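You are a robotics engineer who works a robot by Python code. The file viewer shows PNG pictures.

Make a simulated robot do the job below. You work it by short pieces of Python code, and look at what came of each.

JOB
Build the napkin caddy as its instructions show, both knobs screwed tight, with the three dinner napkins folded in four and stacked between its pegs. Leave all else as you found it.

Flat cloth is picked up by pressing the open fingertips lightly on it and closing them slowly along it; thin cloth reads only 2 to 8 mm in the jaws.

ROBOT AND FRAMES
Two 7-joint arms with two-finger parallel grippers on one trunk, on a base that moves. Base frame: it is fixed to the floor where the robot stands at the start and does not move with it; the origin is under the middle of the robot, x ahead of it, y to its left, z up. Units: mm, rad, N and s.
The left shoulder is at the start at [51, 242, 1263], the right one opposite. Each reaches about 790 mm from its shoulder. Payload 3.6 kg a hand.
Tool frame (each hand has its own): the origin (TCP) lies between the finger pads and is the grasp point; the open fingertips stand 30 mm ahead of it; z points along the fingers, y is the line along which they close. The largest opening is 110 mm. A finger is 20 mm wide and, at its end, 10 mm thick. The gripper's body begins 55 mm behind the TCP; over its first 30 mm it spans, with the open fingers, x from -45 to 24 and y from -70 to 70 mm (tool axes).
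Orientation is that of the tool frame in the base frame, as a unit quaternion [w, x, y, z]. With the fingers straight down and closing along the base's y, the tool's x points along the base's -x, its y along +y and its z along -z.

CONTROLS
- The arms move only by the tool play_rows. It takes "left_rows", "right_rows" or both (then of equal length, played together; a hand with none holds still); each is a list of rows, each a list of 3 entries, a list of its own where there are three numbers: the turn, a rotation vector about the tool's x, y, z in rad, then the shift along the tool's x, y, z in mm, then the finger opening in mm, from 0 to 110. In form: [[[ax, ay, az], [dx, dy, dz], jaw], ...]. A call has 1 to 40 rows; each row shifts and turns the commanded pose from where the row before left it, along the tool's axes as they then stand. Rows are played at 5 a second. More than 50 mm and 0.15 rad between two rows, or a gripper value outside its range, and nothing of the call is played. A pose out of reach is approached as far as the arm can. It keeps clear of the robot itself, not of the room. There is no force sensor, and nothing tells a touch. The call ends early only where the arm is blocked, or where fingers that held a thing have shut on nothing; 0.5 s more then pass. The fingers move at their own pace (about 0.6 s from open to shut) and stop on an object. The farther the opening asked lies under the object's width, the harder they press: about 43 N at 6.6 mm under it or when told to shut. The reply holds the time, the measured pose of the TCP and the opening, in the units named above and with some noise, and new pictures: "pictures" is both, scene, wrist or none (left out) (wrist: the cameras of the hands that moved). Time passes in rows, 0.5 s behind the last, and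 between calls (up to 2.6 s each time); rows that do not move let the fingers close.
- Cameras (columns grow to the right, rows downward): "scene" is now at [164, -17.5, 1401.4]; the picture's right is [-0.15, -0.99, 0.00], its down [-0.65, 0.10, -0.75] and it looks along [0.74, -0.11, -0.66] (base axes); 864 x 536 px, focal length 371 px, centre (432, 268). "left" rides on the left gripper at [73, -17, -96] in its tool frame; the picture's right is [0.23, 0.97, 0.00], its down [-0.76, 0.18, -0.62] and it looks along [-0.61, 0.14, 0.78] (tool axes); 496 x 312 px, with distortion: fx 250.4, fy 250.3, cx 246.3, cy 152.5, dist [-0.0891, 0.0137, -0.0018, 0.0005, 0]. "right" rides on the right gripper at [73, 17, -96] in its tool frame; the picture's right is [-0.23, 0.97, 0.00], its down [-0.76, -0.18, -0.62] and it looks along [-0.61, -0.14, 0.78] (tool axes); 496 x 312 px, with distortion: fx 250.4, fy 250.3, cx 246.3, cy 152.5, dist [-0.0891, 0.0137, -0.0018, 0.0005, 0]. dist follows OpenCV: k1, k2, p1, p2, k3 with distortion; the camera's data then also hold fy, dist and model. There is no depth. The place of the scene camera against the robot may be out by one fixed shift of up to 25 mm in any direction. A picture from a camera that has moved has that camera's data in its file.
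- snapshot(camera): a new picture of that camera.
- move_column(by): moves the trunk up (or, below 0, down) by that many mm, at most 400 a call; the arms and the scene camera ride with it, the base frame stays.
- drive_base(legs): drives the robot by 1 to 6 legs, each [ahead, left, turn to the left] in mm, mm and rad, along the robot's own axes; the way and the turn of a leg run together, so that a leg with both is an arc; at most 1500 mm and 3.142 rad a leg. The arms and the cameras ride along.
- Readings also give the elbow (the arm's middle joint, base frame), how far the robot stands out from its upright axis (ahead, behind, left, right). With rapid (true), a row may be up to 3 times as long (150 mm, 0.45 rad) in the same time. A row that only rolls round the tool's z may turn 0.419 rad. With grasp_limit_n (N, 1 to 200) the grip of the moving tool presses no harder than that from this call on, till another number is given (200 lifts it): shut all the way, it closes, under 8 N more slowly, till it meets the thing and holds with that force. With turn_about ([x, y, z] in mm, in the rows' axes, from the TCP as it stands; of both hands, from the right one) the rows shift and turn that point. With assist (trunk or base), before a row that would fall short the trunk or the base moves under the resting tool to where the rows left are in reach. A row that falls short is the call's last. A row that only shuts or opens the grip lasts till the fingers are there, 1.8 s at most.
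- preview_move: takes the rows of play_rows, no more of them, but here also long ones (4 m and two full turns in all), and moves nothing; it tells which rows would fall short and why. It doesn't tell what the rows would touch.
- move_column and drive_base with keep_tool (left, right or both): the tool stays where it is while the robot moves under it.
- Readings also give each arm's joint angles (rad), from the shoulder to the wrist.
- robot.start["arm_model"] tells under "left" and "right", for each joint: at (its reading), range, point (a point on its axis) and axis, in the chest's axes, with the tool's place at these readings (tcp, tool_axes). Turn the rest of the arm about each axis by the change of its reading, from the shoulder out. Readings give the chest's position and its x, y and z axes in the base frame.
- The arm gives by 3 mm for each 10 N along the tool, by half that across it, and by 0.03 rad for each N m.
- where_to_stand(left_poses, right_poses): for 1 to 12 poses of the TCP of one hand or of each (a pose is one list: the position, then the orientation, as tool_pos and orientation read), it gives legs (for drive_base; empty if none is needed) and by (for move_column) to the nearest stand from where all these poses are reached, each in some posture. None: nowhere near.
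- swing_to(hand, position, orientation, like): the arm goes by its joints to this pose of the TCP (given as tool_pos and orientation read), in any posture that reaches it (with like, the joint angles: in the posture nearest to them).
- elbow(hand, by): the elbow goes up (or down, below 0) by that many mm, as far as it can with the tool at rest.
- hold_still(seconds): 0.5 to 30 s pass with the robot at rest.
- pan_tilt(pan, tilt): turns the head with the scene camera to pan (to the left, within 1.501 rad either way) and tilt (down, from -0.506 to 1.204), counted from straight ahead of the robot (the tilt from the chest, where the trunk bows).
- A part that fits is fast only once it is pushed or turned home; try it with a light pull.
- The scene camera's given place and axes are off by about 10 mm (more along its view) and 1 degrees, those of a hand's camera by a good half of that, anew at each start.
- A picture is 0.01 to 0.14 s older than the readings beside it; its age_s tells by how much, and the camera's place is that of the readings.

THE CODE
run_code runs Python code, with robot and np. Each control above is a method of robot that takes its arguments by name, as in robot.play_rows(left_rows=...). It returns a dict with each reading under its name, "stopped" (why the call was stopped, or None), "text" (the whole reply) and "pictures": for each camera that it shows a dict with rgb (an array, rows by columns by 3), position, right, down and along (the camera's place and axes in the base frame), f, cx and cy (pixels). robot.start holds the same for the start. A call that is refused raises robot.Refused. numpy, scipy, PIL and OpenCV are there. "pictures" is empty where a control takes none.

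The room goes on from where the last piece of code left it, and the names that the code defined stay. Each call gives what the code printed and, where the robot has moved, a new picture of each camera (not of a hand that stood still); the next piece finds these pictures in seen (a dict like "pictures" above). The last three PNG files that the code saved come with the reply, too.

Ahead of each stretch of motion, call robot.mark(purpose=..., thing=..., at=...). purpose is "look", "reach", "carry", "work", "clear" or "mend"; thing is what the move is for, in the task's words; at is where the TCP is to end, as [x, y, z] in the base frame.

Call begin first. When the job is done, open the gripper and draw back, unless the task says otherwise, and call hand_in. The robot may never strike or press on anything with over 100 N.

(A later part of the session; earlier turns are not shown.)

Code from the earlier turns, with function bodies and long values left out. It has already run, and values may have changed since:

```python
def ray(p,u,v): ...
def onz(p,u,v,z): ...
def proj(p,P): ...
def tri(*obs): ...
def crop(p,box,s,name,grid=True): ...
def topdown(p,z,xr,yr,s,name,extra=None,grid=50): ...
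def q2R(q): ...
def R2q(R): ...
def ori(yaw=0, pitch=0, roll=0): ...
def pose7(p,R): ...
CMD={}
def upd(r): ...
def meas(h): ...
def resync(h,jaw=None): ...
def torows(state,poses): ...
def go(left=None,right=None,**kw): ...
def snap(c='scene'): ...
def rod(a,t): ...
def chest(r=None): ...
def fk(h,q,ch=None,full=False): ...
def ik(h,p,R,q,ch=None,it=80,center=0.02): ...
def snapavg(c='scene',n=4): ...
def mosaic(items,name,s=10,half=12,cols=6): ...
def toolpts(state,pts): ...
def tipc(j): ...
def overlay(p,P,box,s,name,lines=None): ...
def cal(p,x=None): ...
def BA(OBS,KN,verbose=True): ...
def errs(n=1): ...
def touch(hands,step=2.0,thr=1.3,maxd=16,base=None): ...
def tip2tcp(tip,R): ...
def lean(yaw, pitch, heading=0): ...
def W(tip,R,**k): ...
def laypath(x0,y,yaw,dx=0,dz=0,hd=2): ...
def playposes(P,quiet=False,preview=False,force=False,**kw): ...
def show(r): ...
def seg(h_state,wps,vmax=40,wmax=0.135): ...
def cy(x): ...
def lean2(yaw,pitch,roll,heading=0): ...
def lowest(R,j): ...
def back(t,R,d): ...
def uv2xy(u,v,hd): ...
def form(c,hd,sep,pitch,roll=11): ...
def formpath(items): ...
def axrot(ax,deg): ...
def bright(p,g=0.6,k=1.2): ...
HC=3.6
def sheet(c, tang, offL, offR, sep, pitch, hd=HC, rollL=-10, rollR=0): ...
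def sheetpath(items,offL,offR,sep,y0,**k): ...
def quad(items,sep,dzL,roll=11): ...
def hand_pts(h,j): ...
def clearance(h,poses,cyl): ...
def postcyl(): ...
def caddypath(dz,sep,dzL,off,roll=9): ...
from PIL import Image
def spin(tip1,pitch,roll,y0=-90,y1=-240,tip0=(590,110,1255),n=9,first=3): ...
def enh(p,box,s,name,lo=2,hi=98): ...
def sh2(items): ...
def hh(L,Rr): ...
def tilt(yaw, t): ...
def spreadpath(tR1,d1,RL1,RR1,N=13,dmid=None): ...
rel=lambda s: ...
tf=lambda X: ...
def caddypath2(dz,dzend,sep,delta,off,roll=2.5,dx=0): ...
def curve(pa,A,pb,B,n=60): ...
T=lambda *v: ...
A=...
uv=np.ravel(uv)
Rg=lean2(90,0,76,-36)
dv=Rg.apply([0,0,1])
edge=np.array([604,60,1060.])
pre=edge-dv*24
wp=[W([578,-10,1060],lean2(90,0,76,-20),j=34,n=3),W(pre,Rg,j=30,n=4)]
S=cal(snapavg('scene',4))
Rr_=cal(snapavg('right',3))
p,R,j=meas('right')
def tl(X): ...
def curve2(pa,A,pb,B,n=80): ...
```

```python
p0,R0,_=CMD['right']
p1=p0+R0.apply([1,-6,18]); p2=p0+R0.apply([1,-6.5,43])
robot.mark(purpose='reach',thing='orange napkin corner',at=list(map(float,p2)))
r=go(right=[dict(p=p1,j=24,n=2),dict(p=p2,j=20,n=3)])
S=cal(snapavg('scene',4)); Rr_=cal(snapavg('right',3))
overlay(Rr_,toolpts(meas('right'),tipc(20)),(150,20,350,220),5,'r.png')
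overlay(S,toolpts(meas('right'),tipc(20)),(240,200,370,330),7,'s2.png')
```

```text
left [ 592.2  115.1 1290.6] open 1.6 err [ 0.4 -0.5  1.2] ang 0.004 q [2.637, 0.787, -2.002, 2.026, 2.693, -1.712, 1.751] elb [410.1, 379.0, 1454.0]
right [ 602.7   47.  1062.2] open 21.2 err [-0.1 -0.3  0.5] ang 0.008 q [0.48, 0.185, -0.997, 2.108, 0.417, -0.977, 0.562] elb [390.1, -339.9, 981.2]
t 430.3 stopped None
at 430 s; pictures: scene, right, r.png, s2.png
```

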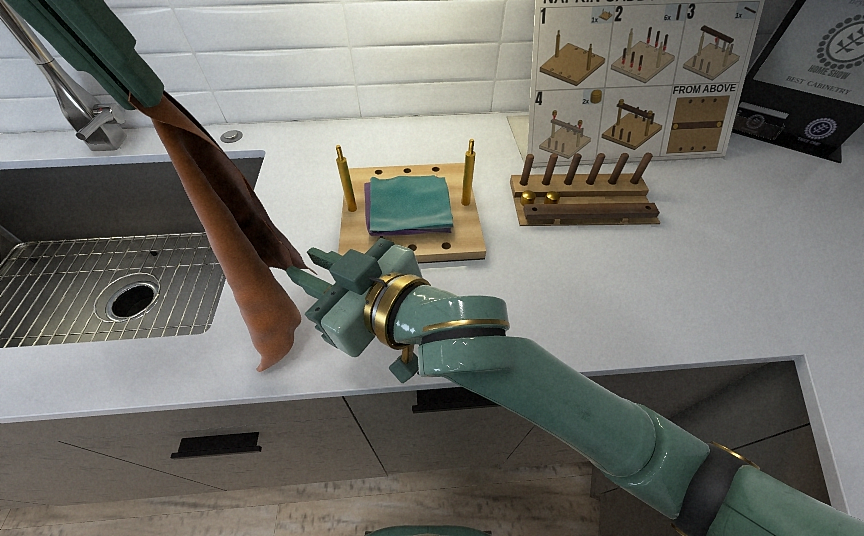

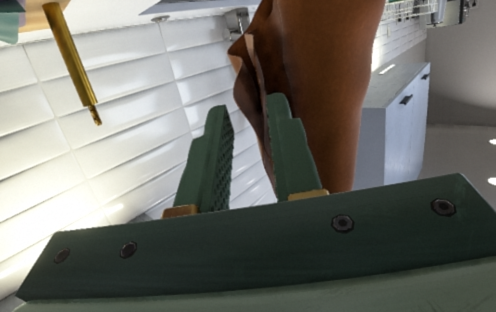

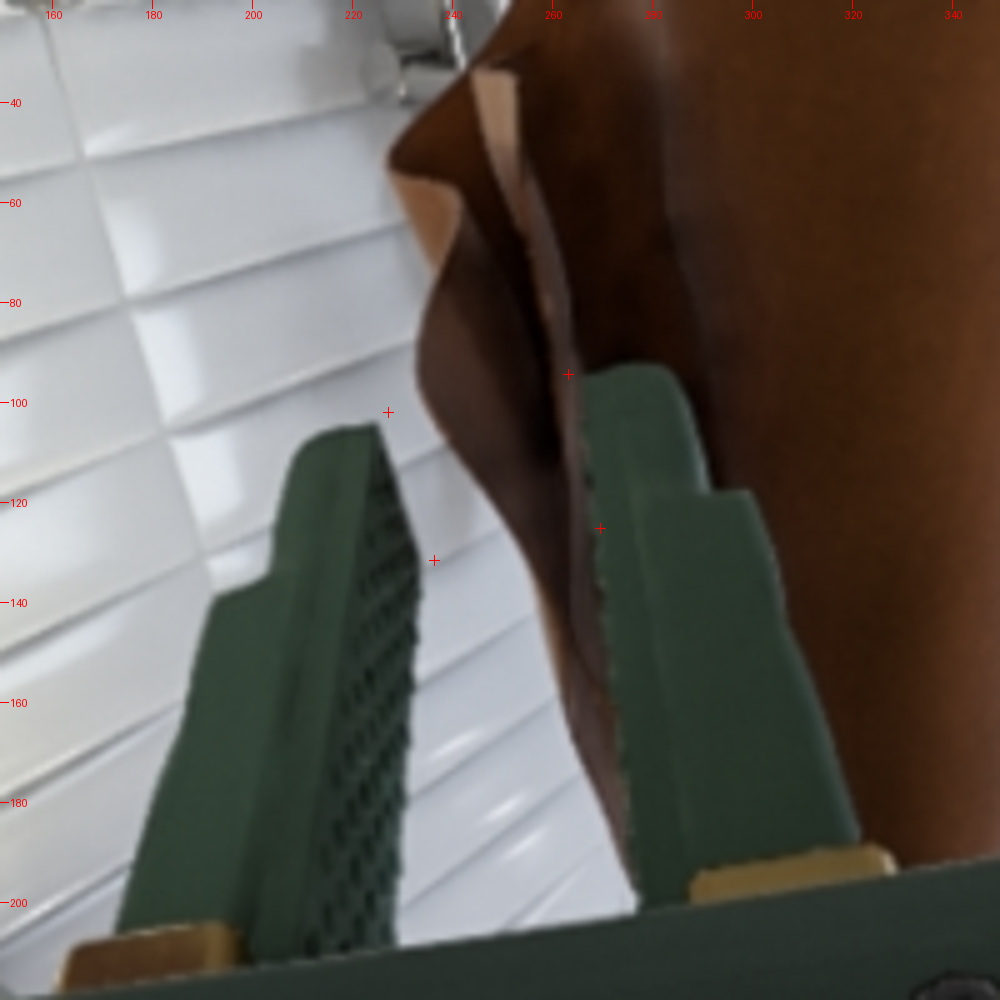

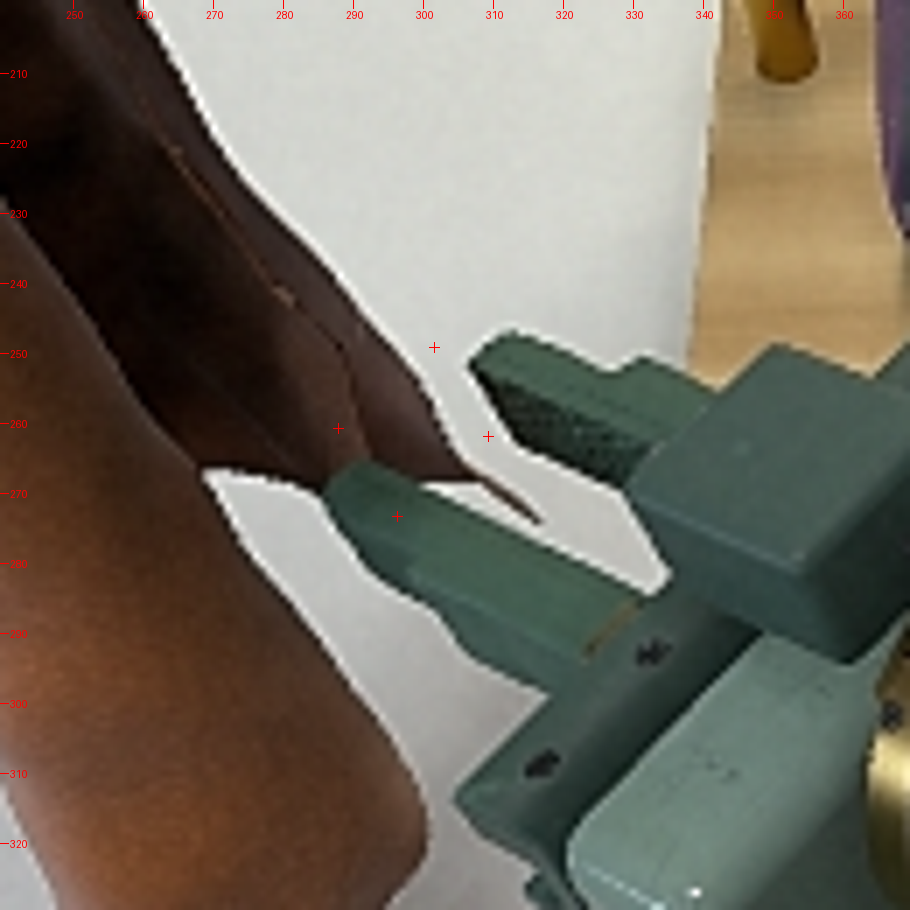

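```python
p,R,j=meas('right')
b=np.array([4,2.5])
print('outer')
curve2(Rr_,[(241.5,58),(237,72),(233,88),(234,100),(240,109),(250,122),(256,135),(262,160)],S,np.array([(317,274),(306,265.5),(299,252),(288,239),(272,222),(260,200)])-b)
print('inner')
curve2(Rr_,[(252.5,34),(254,53),(258,80),(260,100),(263,125),(264,145)],S,np.array([(299,284.5),(297,275),(293,266),(289,250),(281,243),(265,221)])-b)
# motion stereo with the picture before
Rprev=dict(Rr_); Rprev['position']=Rr_['position']-R.apply([1,-6.5,43])
for a,c in [((241,21.5),(252.5,34)),((233.5,42),(241.5,57.5)),((225.5,67),(233,92)),((222.8,39),(227.3,52))]:
    X,e=tri((Rprev,*a),(Rr_,*c)); print(X,e,tl(X))
```

```text
outer
[241.5  58. ] [ 630.5   77.9 1027. ] [6.0, 6.0] [23.9 -4.3 48.7]
[237.  72.] [ 631.3   76.8 1033. ] [2.9, 2.9] [18.2 -5.6 46.8]
[233.  88.] [ 626.4   69.6 1039.3] [0.0, 0.0] [14.3 -5.9 36.9]
[234. 100.] [ 635.5   77.2 1048.3] [0.0, 0.0] [ 2.7 -8.9 45.8]
[240. 109.] [ 611.    55.3 1046.8] [0.0, 0.0] [12.1 -1.8 15. ]
[250. 122.] [ 613.    62.4 1056.4] [0.0, 0.0] [ 1.   0.7 19.4]
[256. 135.] [ 607.2   58.4 1061.7] [0.0, 0.0] [-2.5  3.  11.6]
[262. 160.] [ 612.4   64.7 1080.2] [0.1, 0.1] [-22.4   2.4  15. ]
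inner
[252.5  34. ] [ 619.8   87.1 1014.3] [0.5, 0.5] [35.9  9.8 53. ]
[254.  53.] [ 618.7   84.5 1024. ] [0.1, 0.1] [27.2  9.1 48. ]
[258.  80.] [ 618.1   82.3 1038.7] [0.0, 0.0] [13.4  8.3 42.3]
[260. 100.] [ 619.8   82.8 1050.4] [0.1, 0.1] [ 1.8  7.1 40.7]
[263. 125.] [ 620.1   80.8 1065.6] [0.1, 0.1] [-12.6   5.6  35.6]
[264. 145.] [ 631.8   91.9 1085.3] [0.0, 0.0] [-35.6   2.5  46.1]
[ 620.9   88.3 1014.5] [0.7, 0.7] [35.3  9.6 54.5]
[ 644.6  102.  1026.4] [0.6, 0.6] [17.6 -1.7 75.8]
[ 629.2   70.9 1041.9] [0.5, 0.5] [11.1 -7.4 38.8]
[ 673.9  120.4 1021.3] [0.4, 0.4] [ 14.7 -14.7 108.2]
at 430 s; pictures: none, as the robot has not moved
```

```python
p0,R0,_=CMD['right']
p1=p0+R0.apply([0,0,2])
robot.mark(purpose='reach',thing='orange napkin corner',at=list(map(float,p1)))
r=go(right=[dict(p=p1,j=8,n=2),dict(j=0,n=1)])
S=cal(snapavg('scene',4)); Rr_=cal(snapavg('right',3))
crop(Rr_,(150,20,350,220),5,'r.png')
crop(S,(240,200,370,330),7,'s2.png')
```

```text
left [ 592.2  115.2 1290.6] open 1.6 err [ 0.4 -0.4  1.2] ang 0.004 q [2.637, 0.787, -2.002, 2.026, 2.693, -1.712, 1.751] elb [410.1, 379.0, 1454.0]
right [ 603.5   47.8 1061.7] open 1.8 err [-0.5 -1.1  0.5] ang 0.006 q [0.482, 0.183, -0.997, 2.103, 0.417, -0.974, 0.56] elb [389.9, -339.0, 981.0]
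t 435.8 stopped None
at 436 s; pictures: scene, right, r.png, s2.png
```

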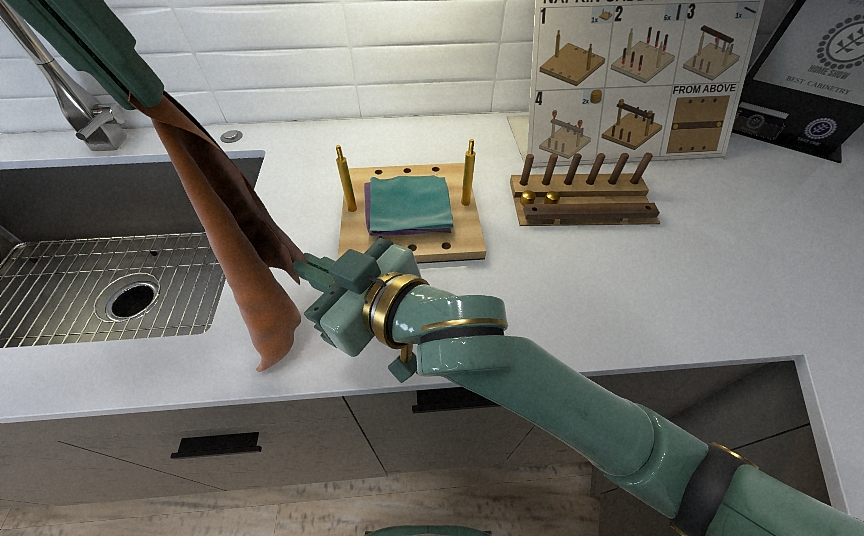

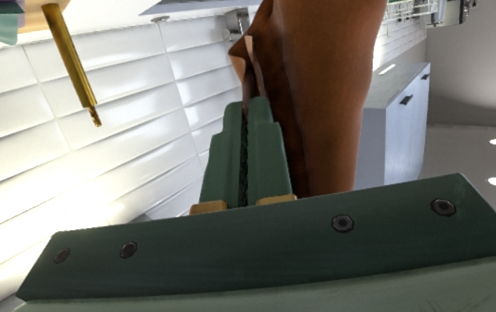

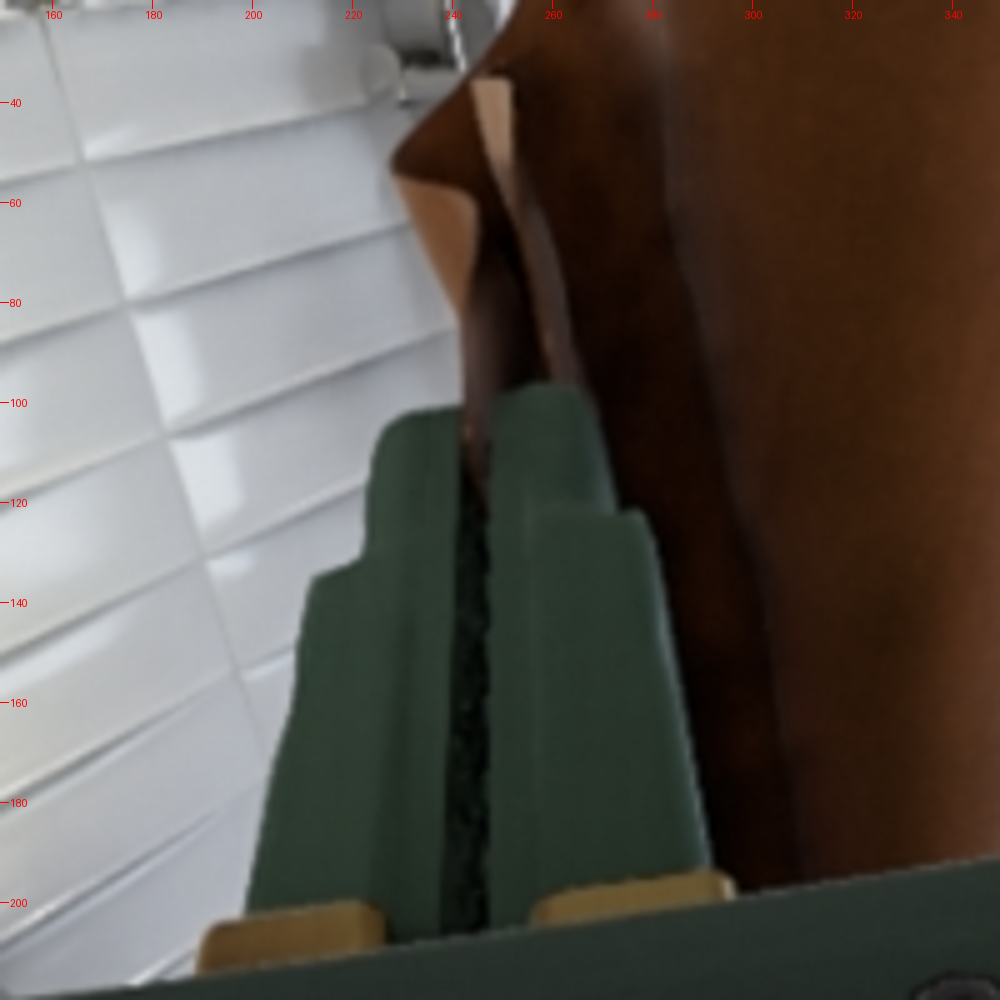

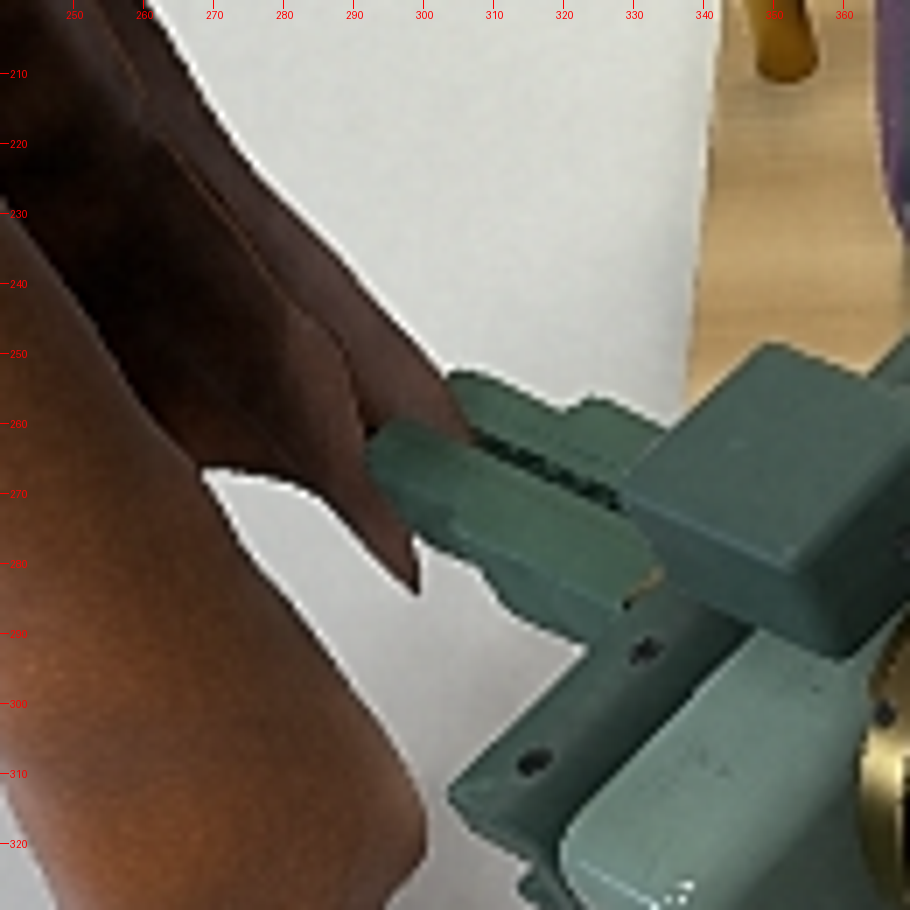

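```python
p0,R0,_=CMD['right']
p1=p0+R0.apply([-1,-1.5,11.5])
robot.mark(purpose='mend',thing='orange napkin corner',at=list(map(float,p1)))
r=go(right=[dict(d=R0.apply([0,-1,0.5]),j=13,n=1),dict(p=p1,j=13,n=3),dict(d=R0.apply([0,0,.5]),j=0,n=1),dict(j=0,n=1)])
S=cal(snapavg('scene',4)); Rr_=cal(snapavg('right',3))
crop(Rr_,(150,20,350,220),5,'r.png')
crop(S,(240,200,370,330),7,'s2.png')
```

```text
left [ 592.2  115.2 1290.6] open 1.6 err [ 0.4 -0.4  1.2] ang 0.004 q [2.637, 0.787, -2.002, 2.026, 2.693, -1.712, 1.751] elb [410.1, 379.0, 1454.0]
right [ 612.5   56.8 1059.8] open 1.8 err [ 0.3 -0.9  0.5] ang 0.003 q [0.497, 0.157, -0.998, 2.053, 0.41, -0.942, 0.55] elb [395.1, -330.8, 983.0]
t 437.6 stopped None
at 438 s; pictures: scene, right, r.png, s2.png
```

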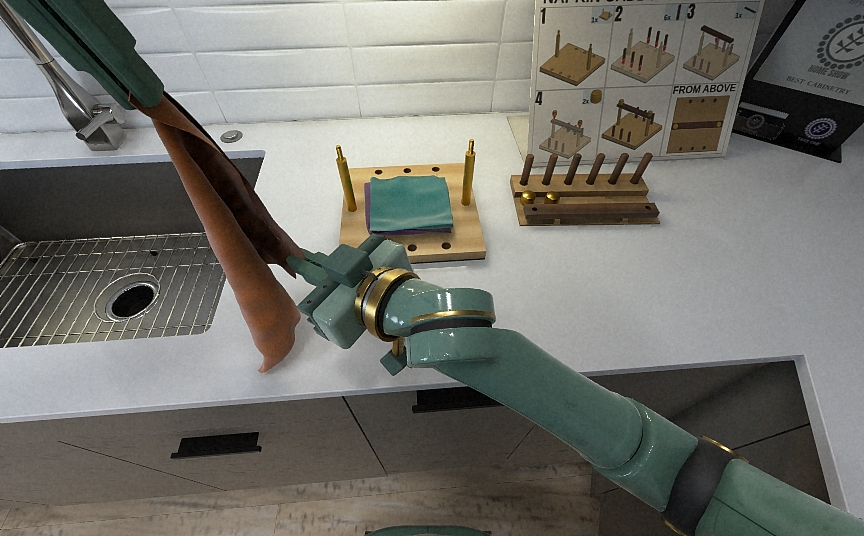

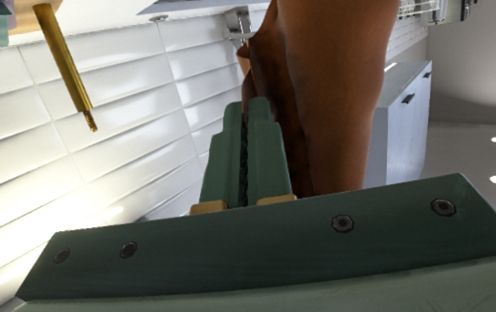

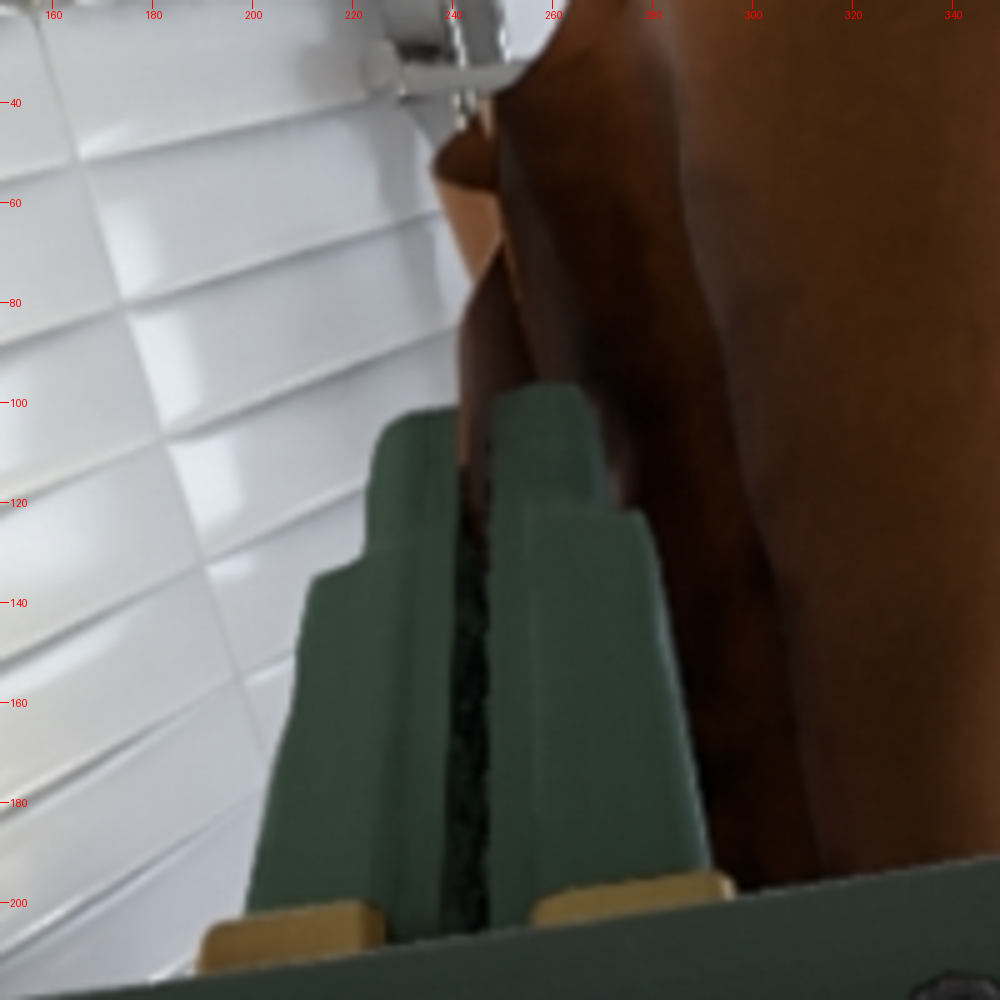

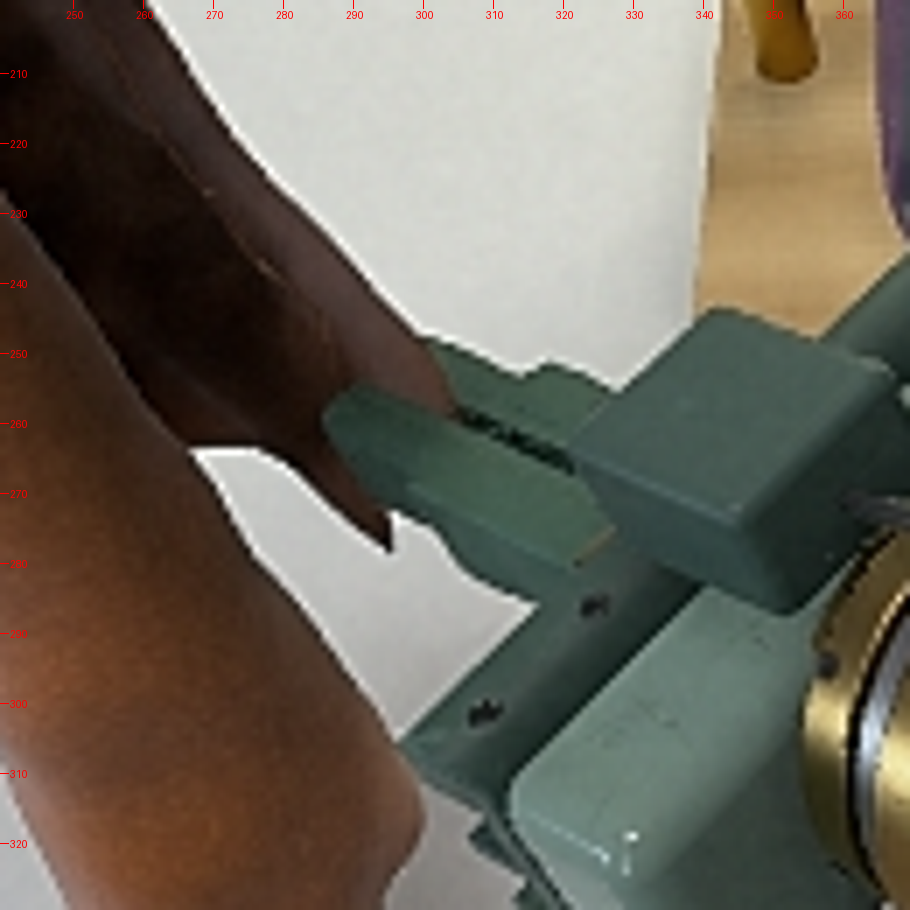

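```python
PP=spreadpath([572,-200,1190],np.r_[uv2xy(0,228,HC),0],lean2(-90,0,0,HC),lean2(90,0,0,HC),N=15)
for a,b in zip(PP['left'],PP['right']):
    print((a['p']+a['R'].apply([0,0,30])).round(),(b['p']+b['R'].apply([0,0,30])).round())
go(**PP,preview=True)
```

```text
15 15 [157, 157, 157, 159, 161, 163, 167, 168, 164, 163, 156, 148, 142, 137, 128]
[ 594.  111. 1265.] [ 627.   69. 1058.]
[ 590.  109. 1270.] [ 624.   54. 1065.]
[ 587.  108. 1274.] [ 620.   37. 1074.]
[ 582.  109. 1276.] [ 616.   18. 1083.]
[ 578.  110. 1276.] [ 612.   -3. 1093.]
[ 575.  112. 1271.] [ 608.  -25. 1104.]
[ 571.  112. 1263.] [ 603.  -48. 1115.]
[ 569.  109. 1251.] [ 598.  -71. 1127.]
[ 567.  103. 1238.] [ 594.  -94. 1138.]
[ 565.   93. 1226.] [ 589. -116. 1149.]
[ 563.   80. 1214.] [ 585. -136. 1159.]
[ 562.   66. 1205.] [ 581. -156. 1168.]
[ 560.   52. 1198.] [ 578. -173. 1177.]
[ 559.   39. 1193.] [ 575. -188. 1184.]
[ 558.   28. 1190.] [ 572. -200. 1190.]
every row is in reach
at 438 s; pictures: scene
```

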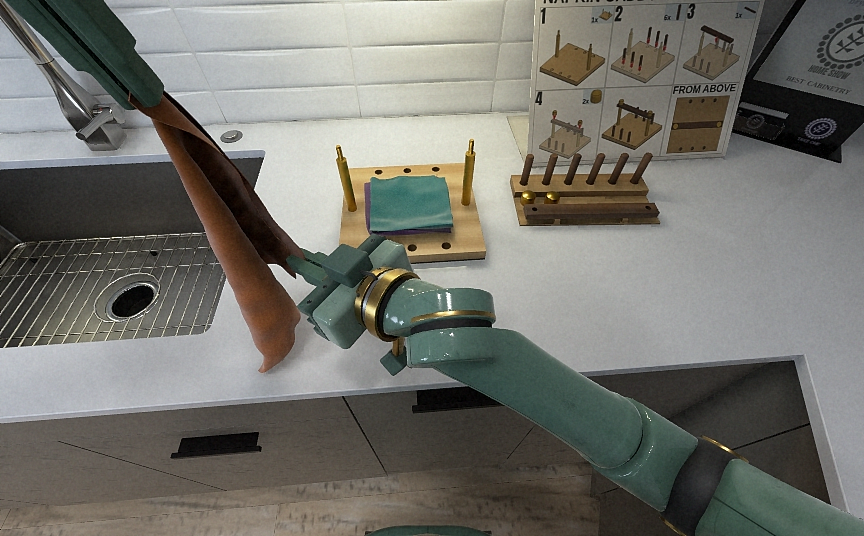

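```python
robot.mark(purpose='work',thing='orange napkin',at=list(map(float,PP['right'][-1]['p'])))
r=go(**PP)
S=cal(snapavg('scene',4)); Rr_=cal(snapavg('right',3)); Ll_=cal(snapavg('left',3))
crop(S,(180,20,720,420),2.2,'s2.png')
crop(Rr_,(0,0,496,312),2.2,'r.png');crop(Ll_,(0,0,496,312),2.2,'l.png')
```

```text
left [ 557.9   27.  1220.8] open 1.6 err [ 0.2 -0.6  0.8] ang 0.006 q [2.178, 0.545, -1.628, 2.049, 2.665, -1.895, 0.604] elb [511.1, 312.0, 1400.9]
right [ 572.1 -200.2 1220.5] open 1.6 err [ 0.1 -0.2  0.5] ang 0.007 q [1.873, 0.639, -1.306, 2.047, 2.761, -2.316, 0.674] elb [514.0, -470.9, 1327.2]
t 441.2 stopped None
at 442 s; pictures: scene, right, left, s2.png, r.png, l.png
```

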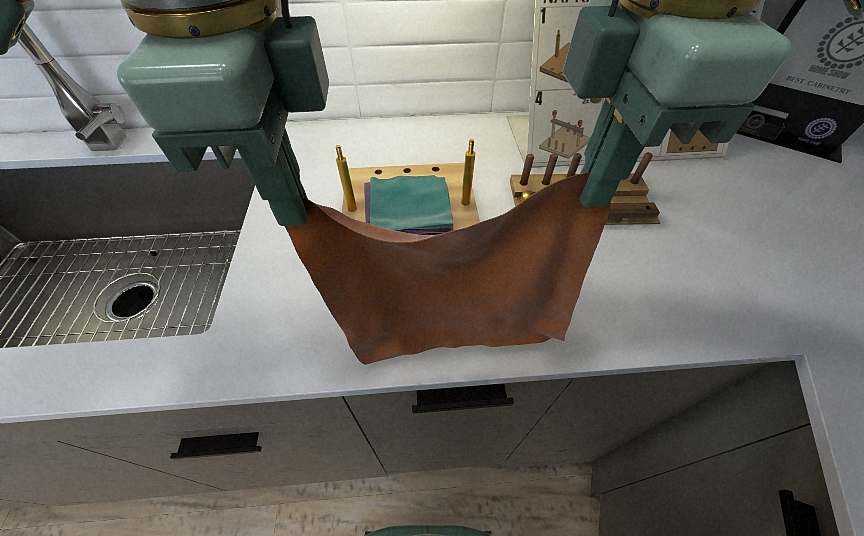

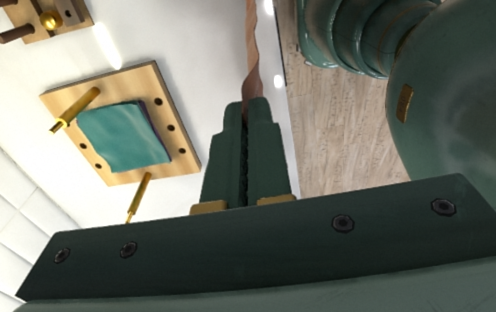

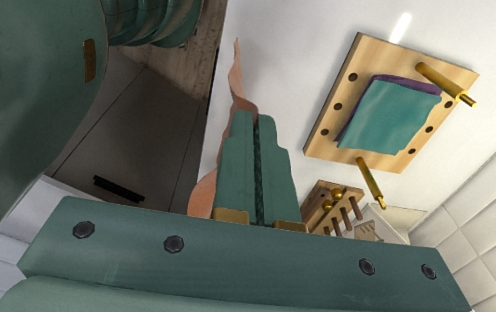

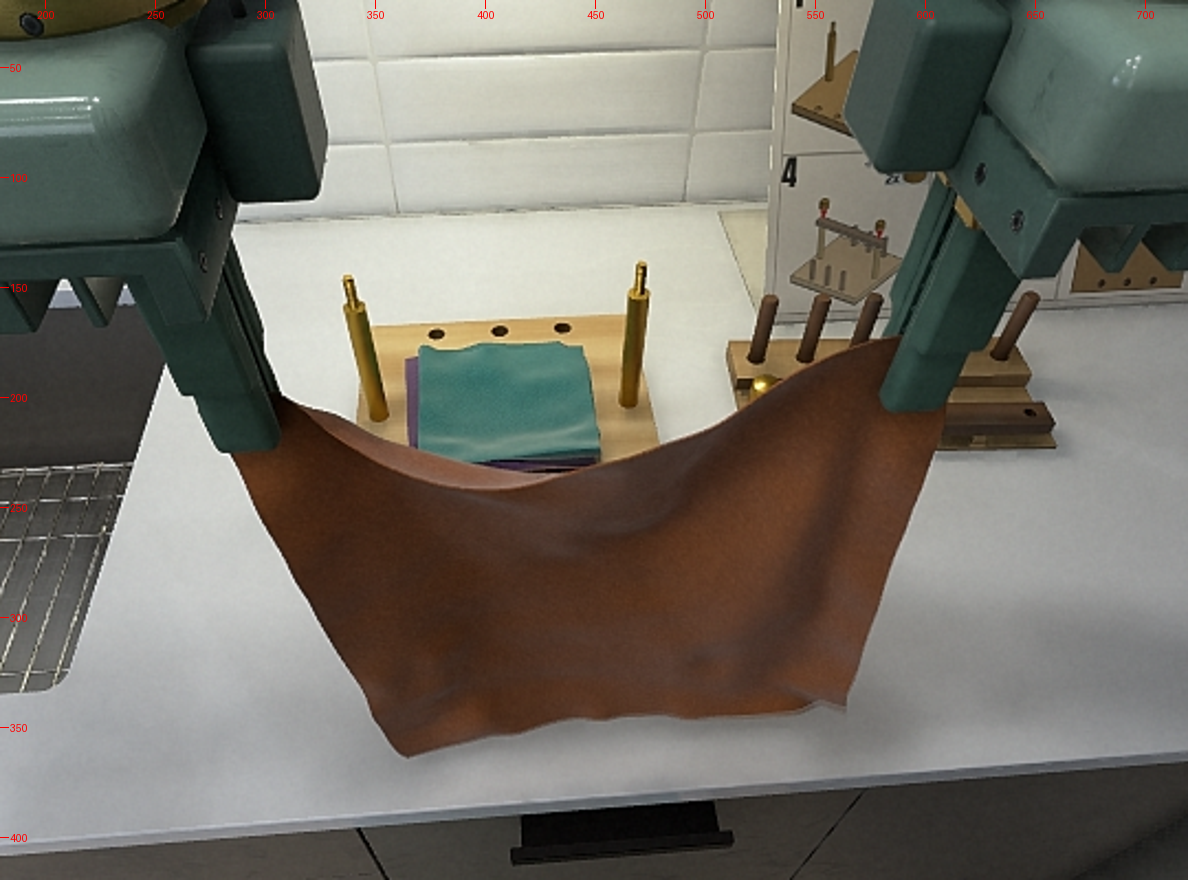

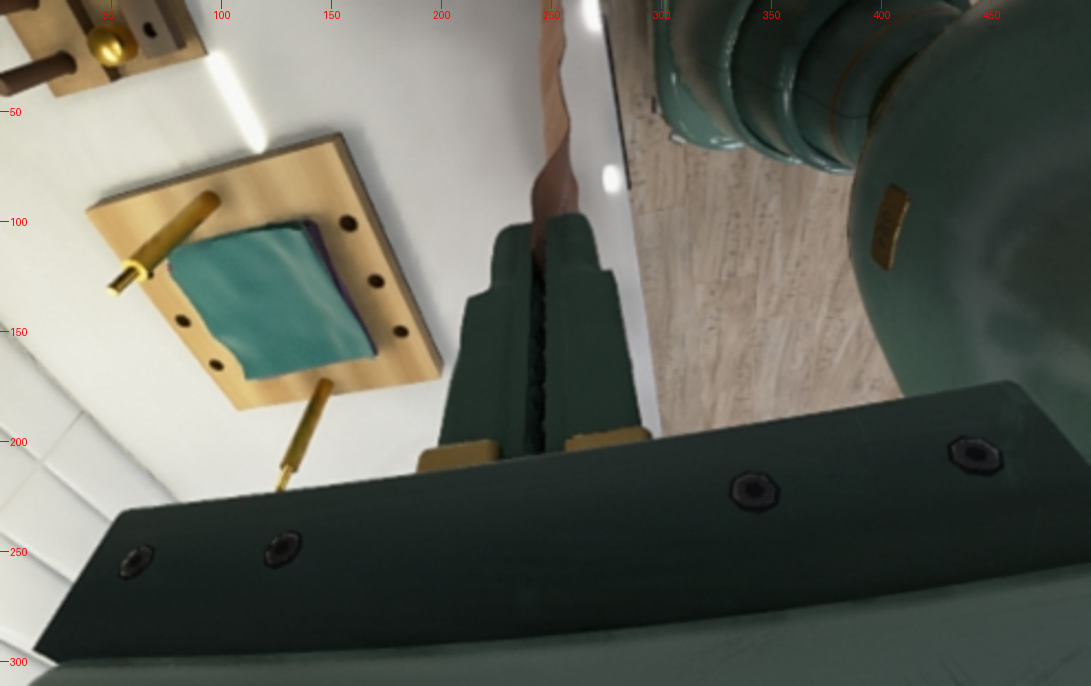

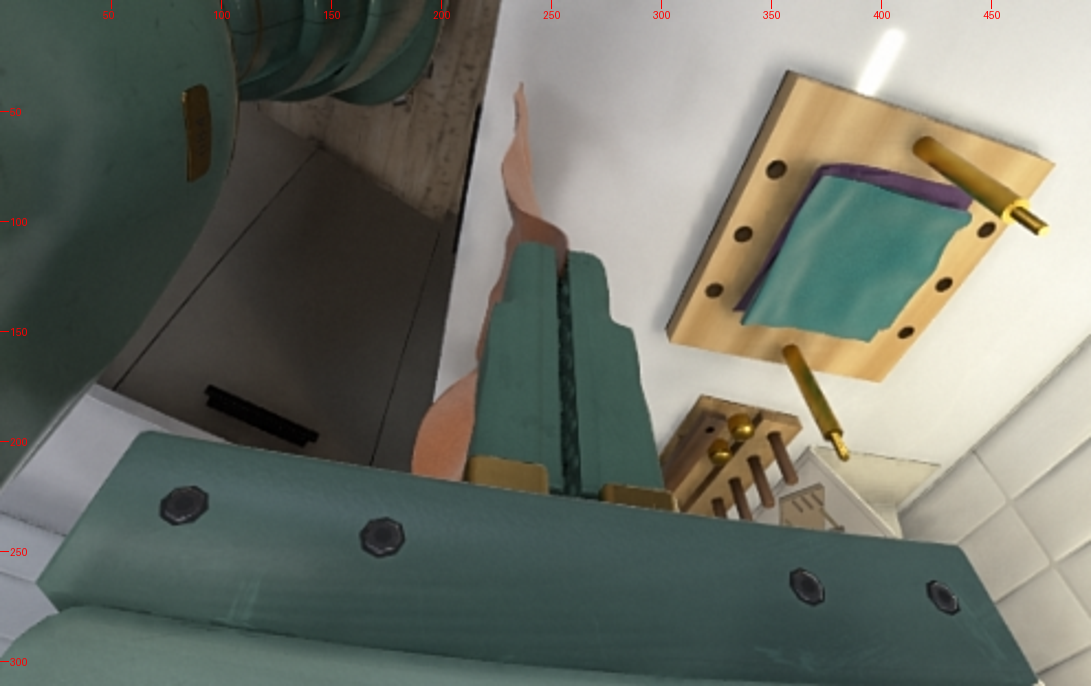

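```python
print('LL',tri((S,364.5,363.5),(Ll_,236,37.5)))
def onplane(pic,u,v,P0,n):
    o,d=ray(pic,u,v); t=np.dot(np.array(P0)-o,n)/np.dot(d,n); return (o+t*d).round(1)
nrm=np.r_[uv2xy(1,0,HC),0]
for nm,uv in [('LL',(364.5,363.5)),('LR',(564,342)),('midbot',(470,345)),('Ledge',(285.5,226)),('Redge',(609,207)),('topL',(307,199)),('topR',(588,173)),('sag',(405,241)),('ftipL',(293,224)),('ftipR',(594,205))]:
    print(nm,[onplane(S,*uv,[565+dx,-86,1000],nrm) for dx in(-10,0,10)])
overlay(S,np.vstack([toolpts(meas('left'),tipc(2)),toolpts(meas('right'),tipc(2))]),(260,150,640,380),3.2,'s2.png')
mosaic([(S,293,215),(S,594,195),(S,364,360),(S,560,340)],'m.png',s=7,half=24,cols=4)
```

```text
LL (array([545.2,   8.9, 937.2]), [2.7, 2.7])
LL [array([549.1,   8. , 933.2]), array([558.8,  12.1, 910.5]), array([568.6,  16.2, 887.8])]
LR [array([ 565. , -245.7,  950.2]), array([ 575.6, -254.4,  928.4]), array([ 586.1, -263.1,  906.5])]
midbot [array([ 557.4, -124.6,  962.9]), array([ 567.6, -127.1,  941.7]), array([ 577.7, -129.7,  920.5])]
Ledge [array([ 547.8,   28.8, 1185.2]), array([ 557.4,   34. , 1175.2]), array([ 567.1,   39.2, 1165.3])]
Redge [array([ 563. , -213.2, 1184.6]), array([ 573.4, -220.2, 1174.7]), array([ 583.9, -227.3, 1164.7])]
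topL [array([ 549.1,    7. , 1209.5]), array([ 558.9,   11.1, 1200.8]), array([ 568.6,   15.2, 1192.1])]
topR [array([ 561.2, -185.2, 1218.4]), array([ 571.6, -190.9, 1210.2]), array([ 582. , -196.5, 1202. ])]
sag [array([ 553.1,  -56.6, 1160.6]), array([ 563.1,  -55.7, 1149.5]), array([ 573. ,  -54.8, 1138.3])]
ftipL [array([ 548.1,   23. , 1186.7]), array([ 557.8,   27.9, 1176.9]), array([ 567.5,   32.8, 1167. ])]
ftipR [array([ 562.2, -200.4, 1187.7]), array([ 572.6, -206.8, 1177.9]), array([ 583. , -213.2, 1168.1])]
at 442 s; pictures: s2.png, m.png
```

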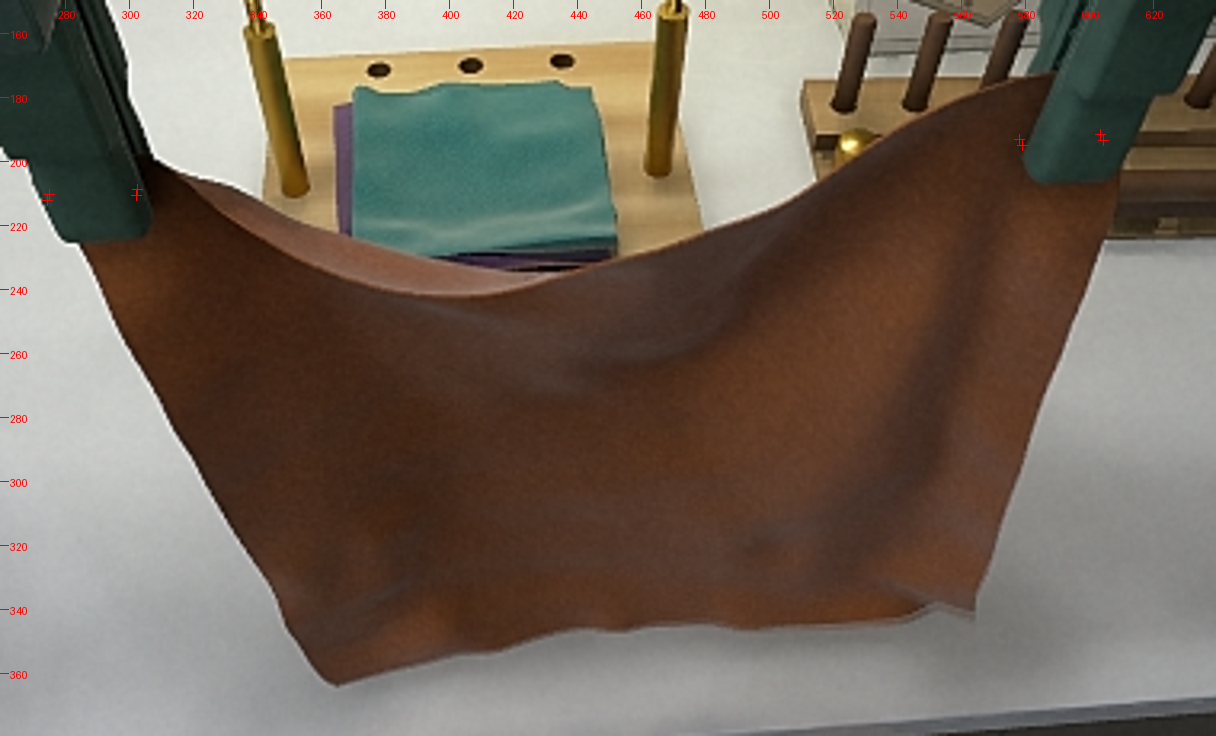

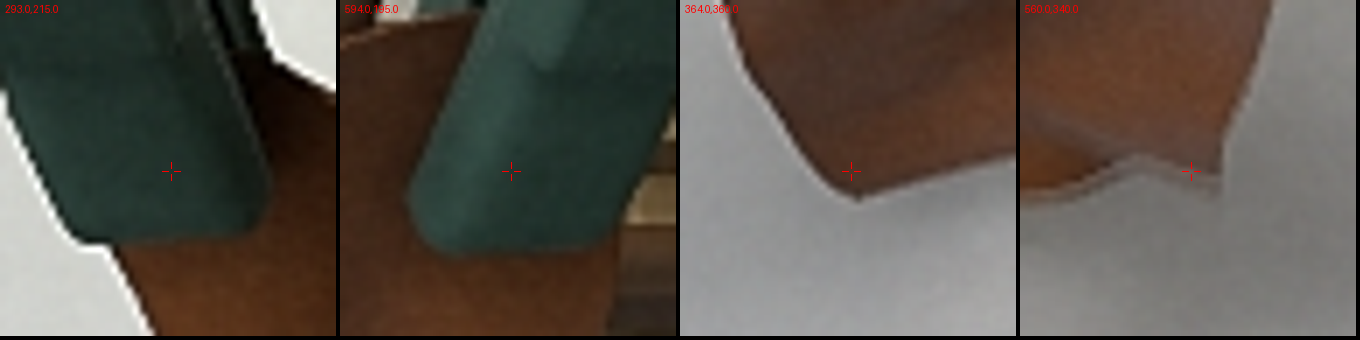

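```python
items=[(530,1186,(0,1),0,2),(503,1175,(0,1),0,1),(500,1140,(0,1),0,2),(500,1134,(0,1),0,1),(545,1130,(.1,1),-3,2),(595,1115,(.3,.95),-6,2),(645,1092,(.45,.9),-9,2),(695,1062,(.5,.86),-10,3),(738,1032,(.55,.83),-10,3)]
PP=sheetpath(items,0,-9,244,-90,rollL=0,rollR=0)
robot.mark(purpose='work',thing='orange napkin',at=list(map(float,PP['right'][-1]['p'])))
r=go(**PP)
S=cal(snapavg('scene',4)); Rr_=cal(snapavg('right',3)); Ll_=cal(snapavg('left',3))
crop(S,(240,100,660,400),2.8,'s2.png')
```

```text
left [ 736.4   39.5 1063.7] open 1.6 err [ 0.9 -1.3  1.5] ang 0.006 q [1.703, 0.339, -1.688, 1.241, 2.409, -1.929, 0.021] elb [569.2, 251.1, 1273.2]
right [ 748.  -202.5 1055.4] open 1.6 err [2.1 0.6 2. ] ang 0.004 q [1.435, 0.316, -1.223, 1.166, 2.267, -2.372, 0.056] elb [554.9, -379.1, 1205.0]
t 446.8 stopped None
at 447 s; pictures: scene, right, left, s2.png
```

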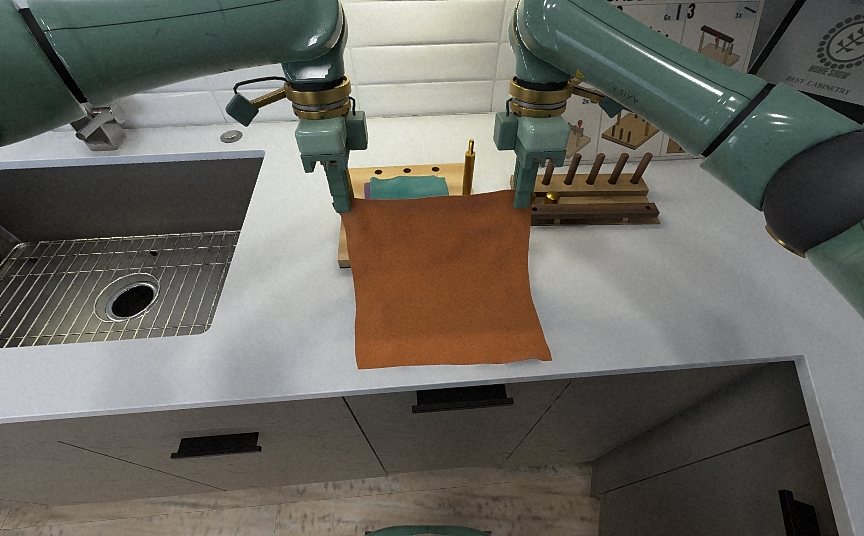

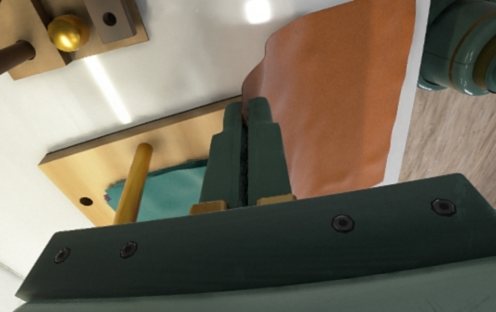

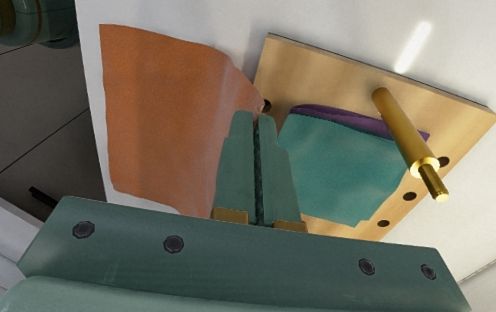

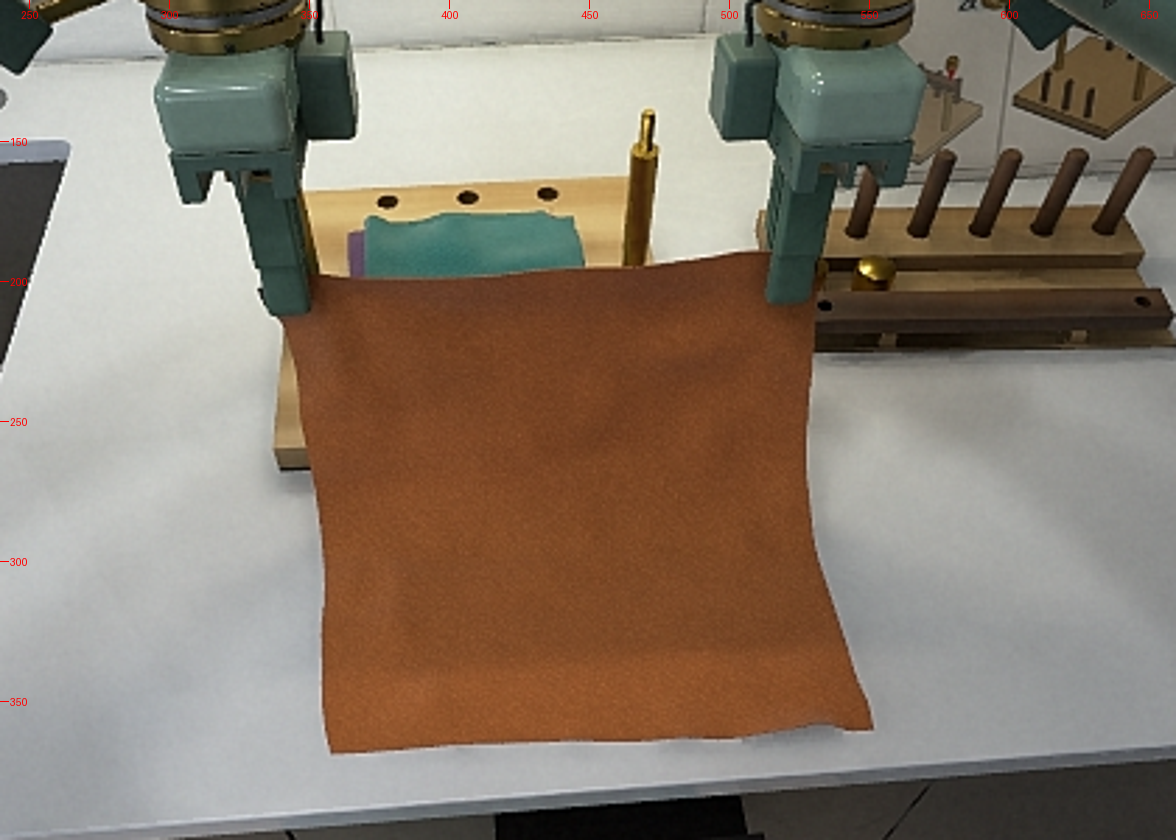

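```python
for nm,uv in [('LL',(357.5,368.3)),('mid',(450,364)),('LR',(551.5,359.5)),('Ls',(355,325)),('Rs',(537,317))]:
    print(nm,onz(S,*uv,911))
print(onz(Ll_,99,24,911),onz(Ll_,113,189,911),onz(Ll_,160,33,911))
for h in('left','right'):
    p,R,j=CMD[h]; print(h,p+R.apply([0,0,30]))
mosaic([(S,343,203),(S,521,197),(Ll_,255,112),(Rr_,245,100)],'m.png',s=7,half=22,cols=4)
```

```text
LL [552.15  20.75 911.  ]
mid [ 555.48 -101.9   911.  ]
LR [ 558.88 -238.5   911.  ]
Ls [616.95  30.83 911.  ]
Rs [ 624.33 -231.68  911.  ]
[547.48  20.83 911.  ] [ 553.89 -238.74  911.  ] [615.38  31.94 911.  ]
left [ 730.34   40.44 1032.7 ]
right [ 740.72 -203.39 1023.83]
at 447 s; pictures: m.png
```

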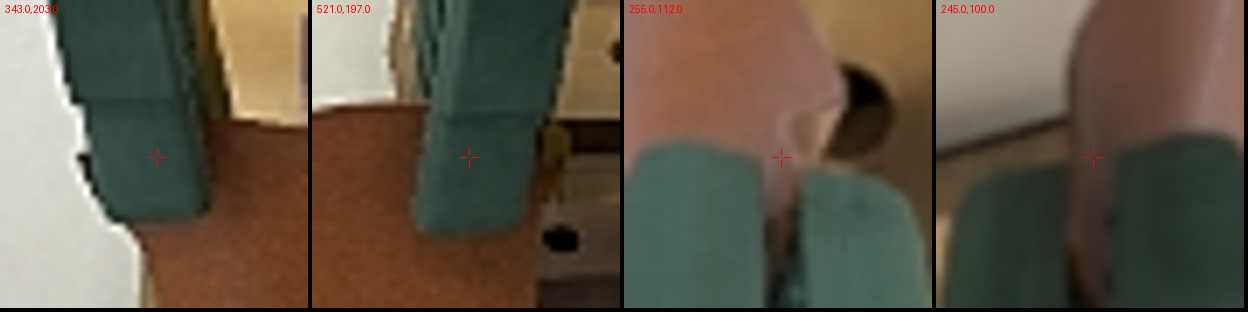

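```python
items=[(711,1040,(.3,.95),0,2,-93,3.2),(676,1036,(0,1),11,2,-96,2.8),(641,1016,(-.35,.93),20,3,-99,2.4),(611,988,(-.65,.75),24,3,-102,2),(586,957,(-.9,.43),25,3,-104,1.6)]
def sp2(items,offR,sep):
    L=[];R_=[]
    for x,z,tg,pt,n,y0,hd in items:
        a,b=sheet([x,y0+(x-600)*0.063,z],tg,0,offR,sep,pt,hd=hd,rollL=0,rollR=0); a['n']=b['n']=n; L.append(a);R_.append(b)
    return dict(left=L,right=R_)
PP=sp2(items,-9,243)
robot.mark(purpose='work',thing='orange napkin',at=list(map(float,PP['right'][-1]['p'])))
r=go(**PP)
S=cal(snapavg('scene',4)); Rr_=cal(snapavg('right',3)); Ll_=cal(snapavg('left',3))
crop(S,(280,220,620,420),3.5,'s2.png')
for uv in[(357.5,368.3),(551.5,359.5)]: print(uv)
```

```text
left [570.7  15.6 985.4] open 1.6 err [ 0.8 -0.6  0.5] ang 0.004 q [1.621, 0.436, -1.944, 2.302, 1.433, -1.798, 1.012] elb [559.0, 282.0, 1240.9]
right [ 586.6 -226.9  980.6] open 1.6 err [ 1.8 -0.4  1. ] ang 0.006 q [0.93, 0.784, -1.232, 2.365, 1.34, -2.07, 0.454] elb [440.1, -508.0, 1110.0]
t 450.1 stopped None
(357.5, 368.3)
(551.5, 359.5)
at 450 s; pictures: scene, right, left, s2.png
```

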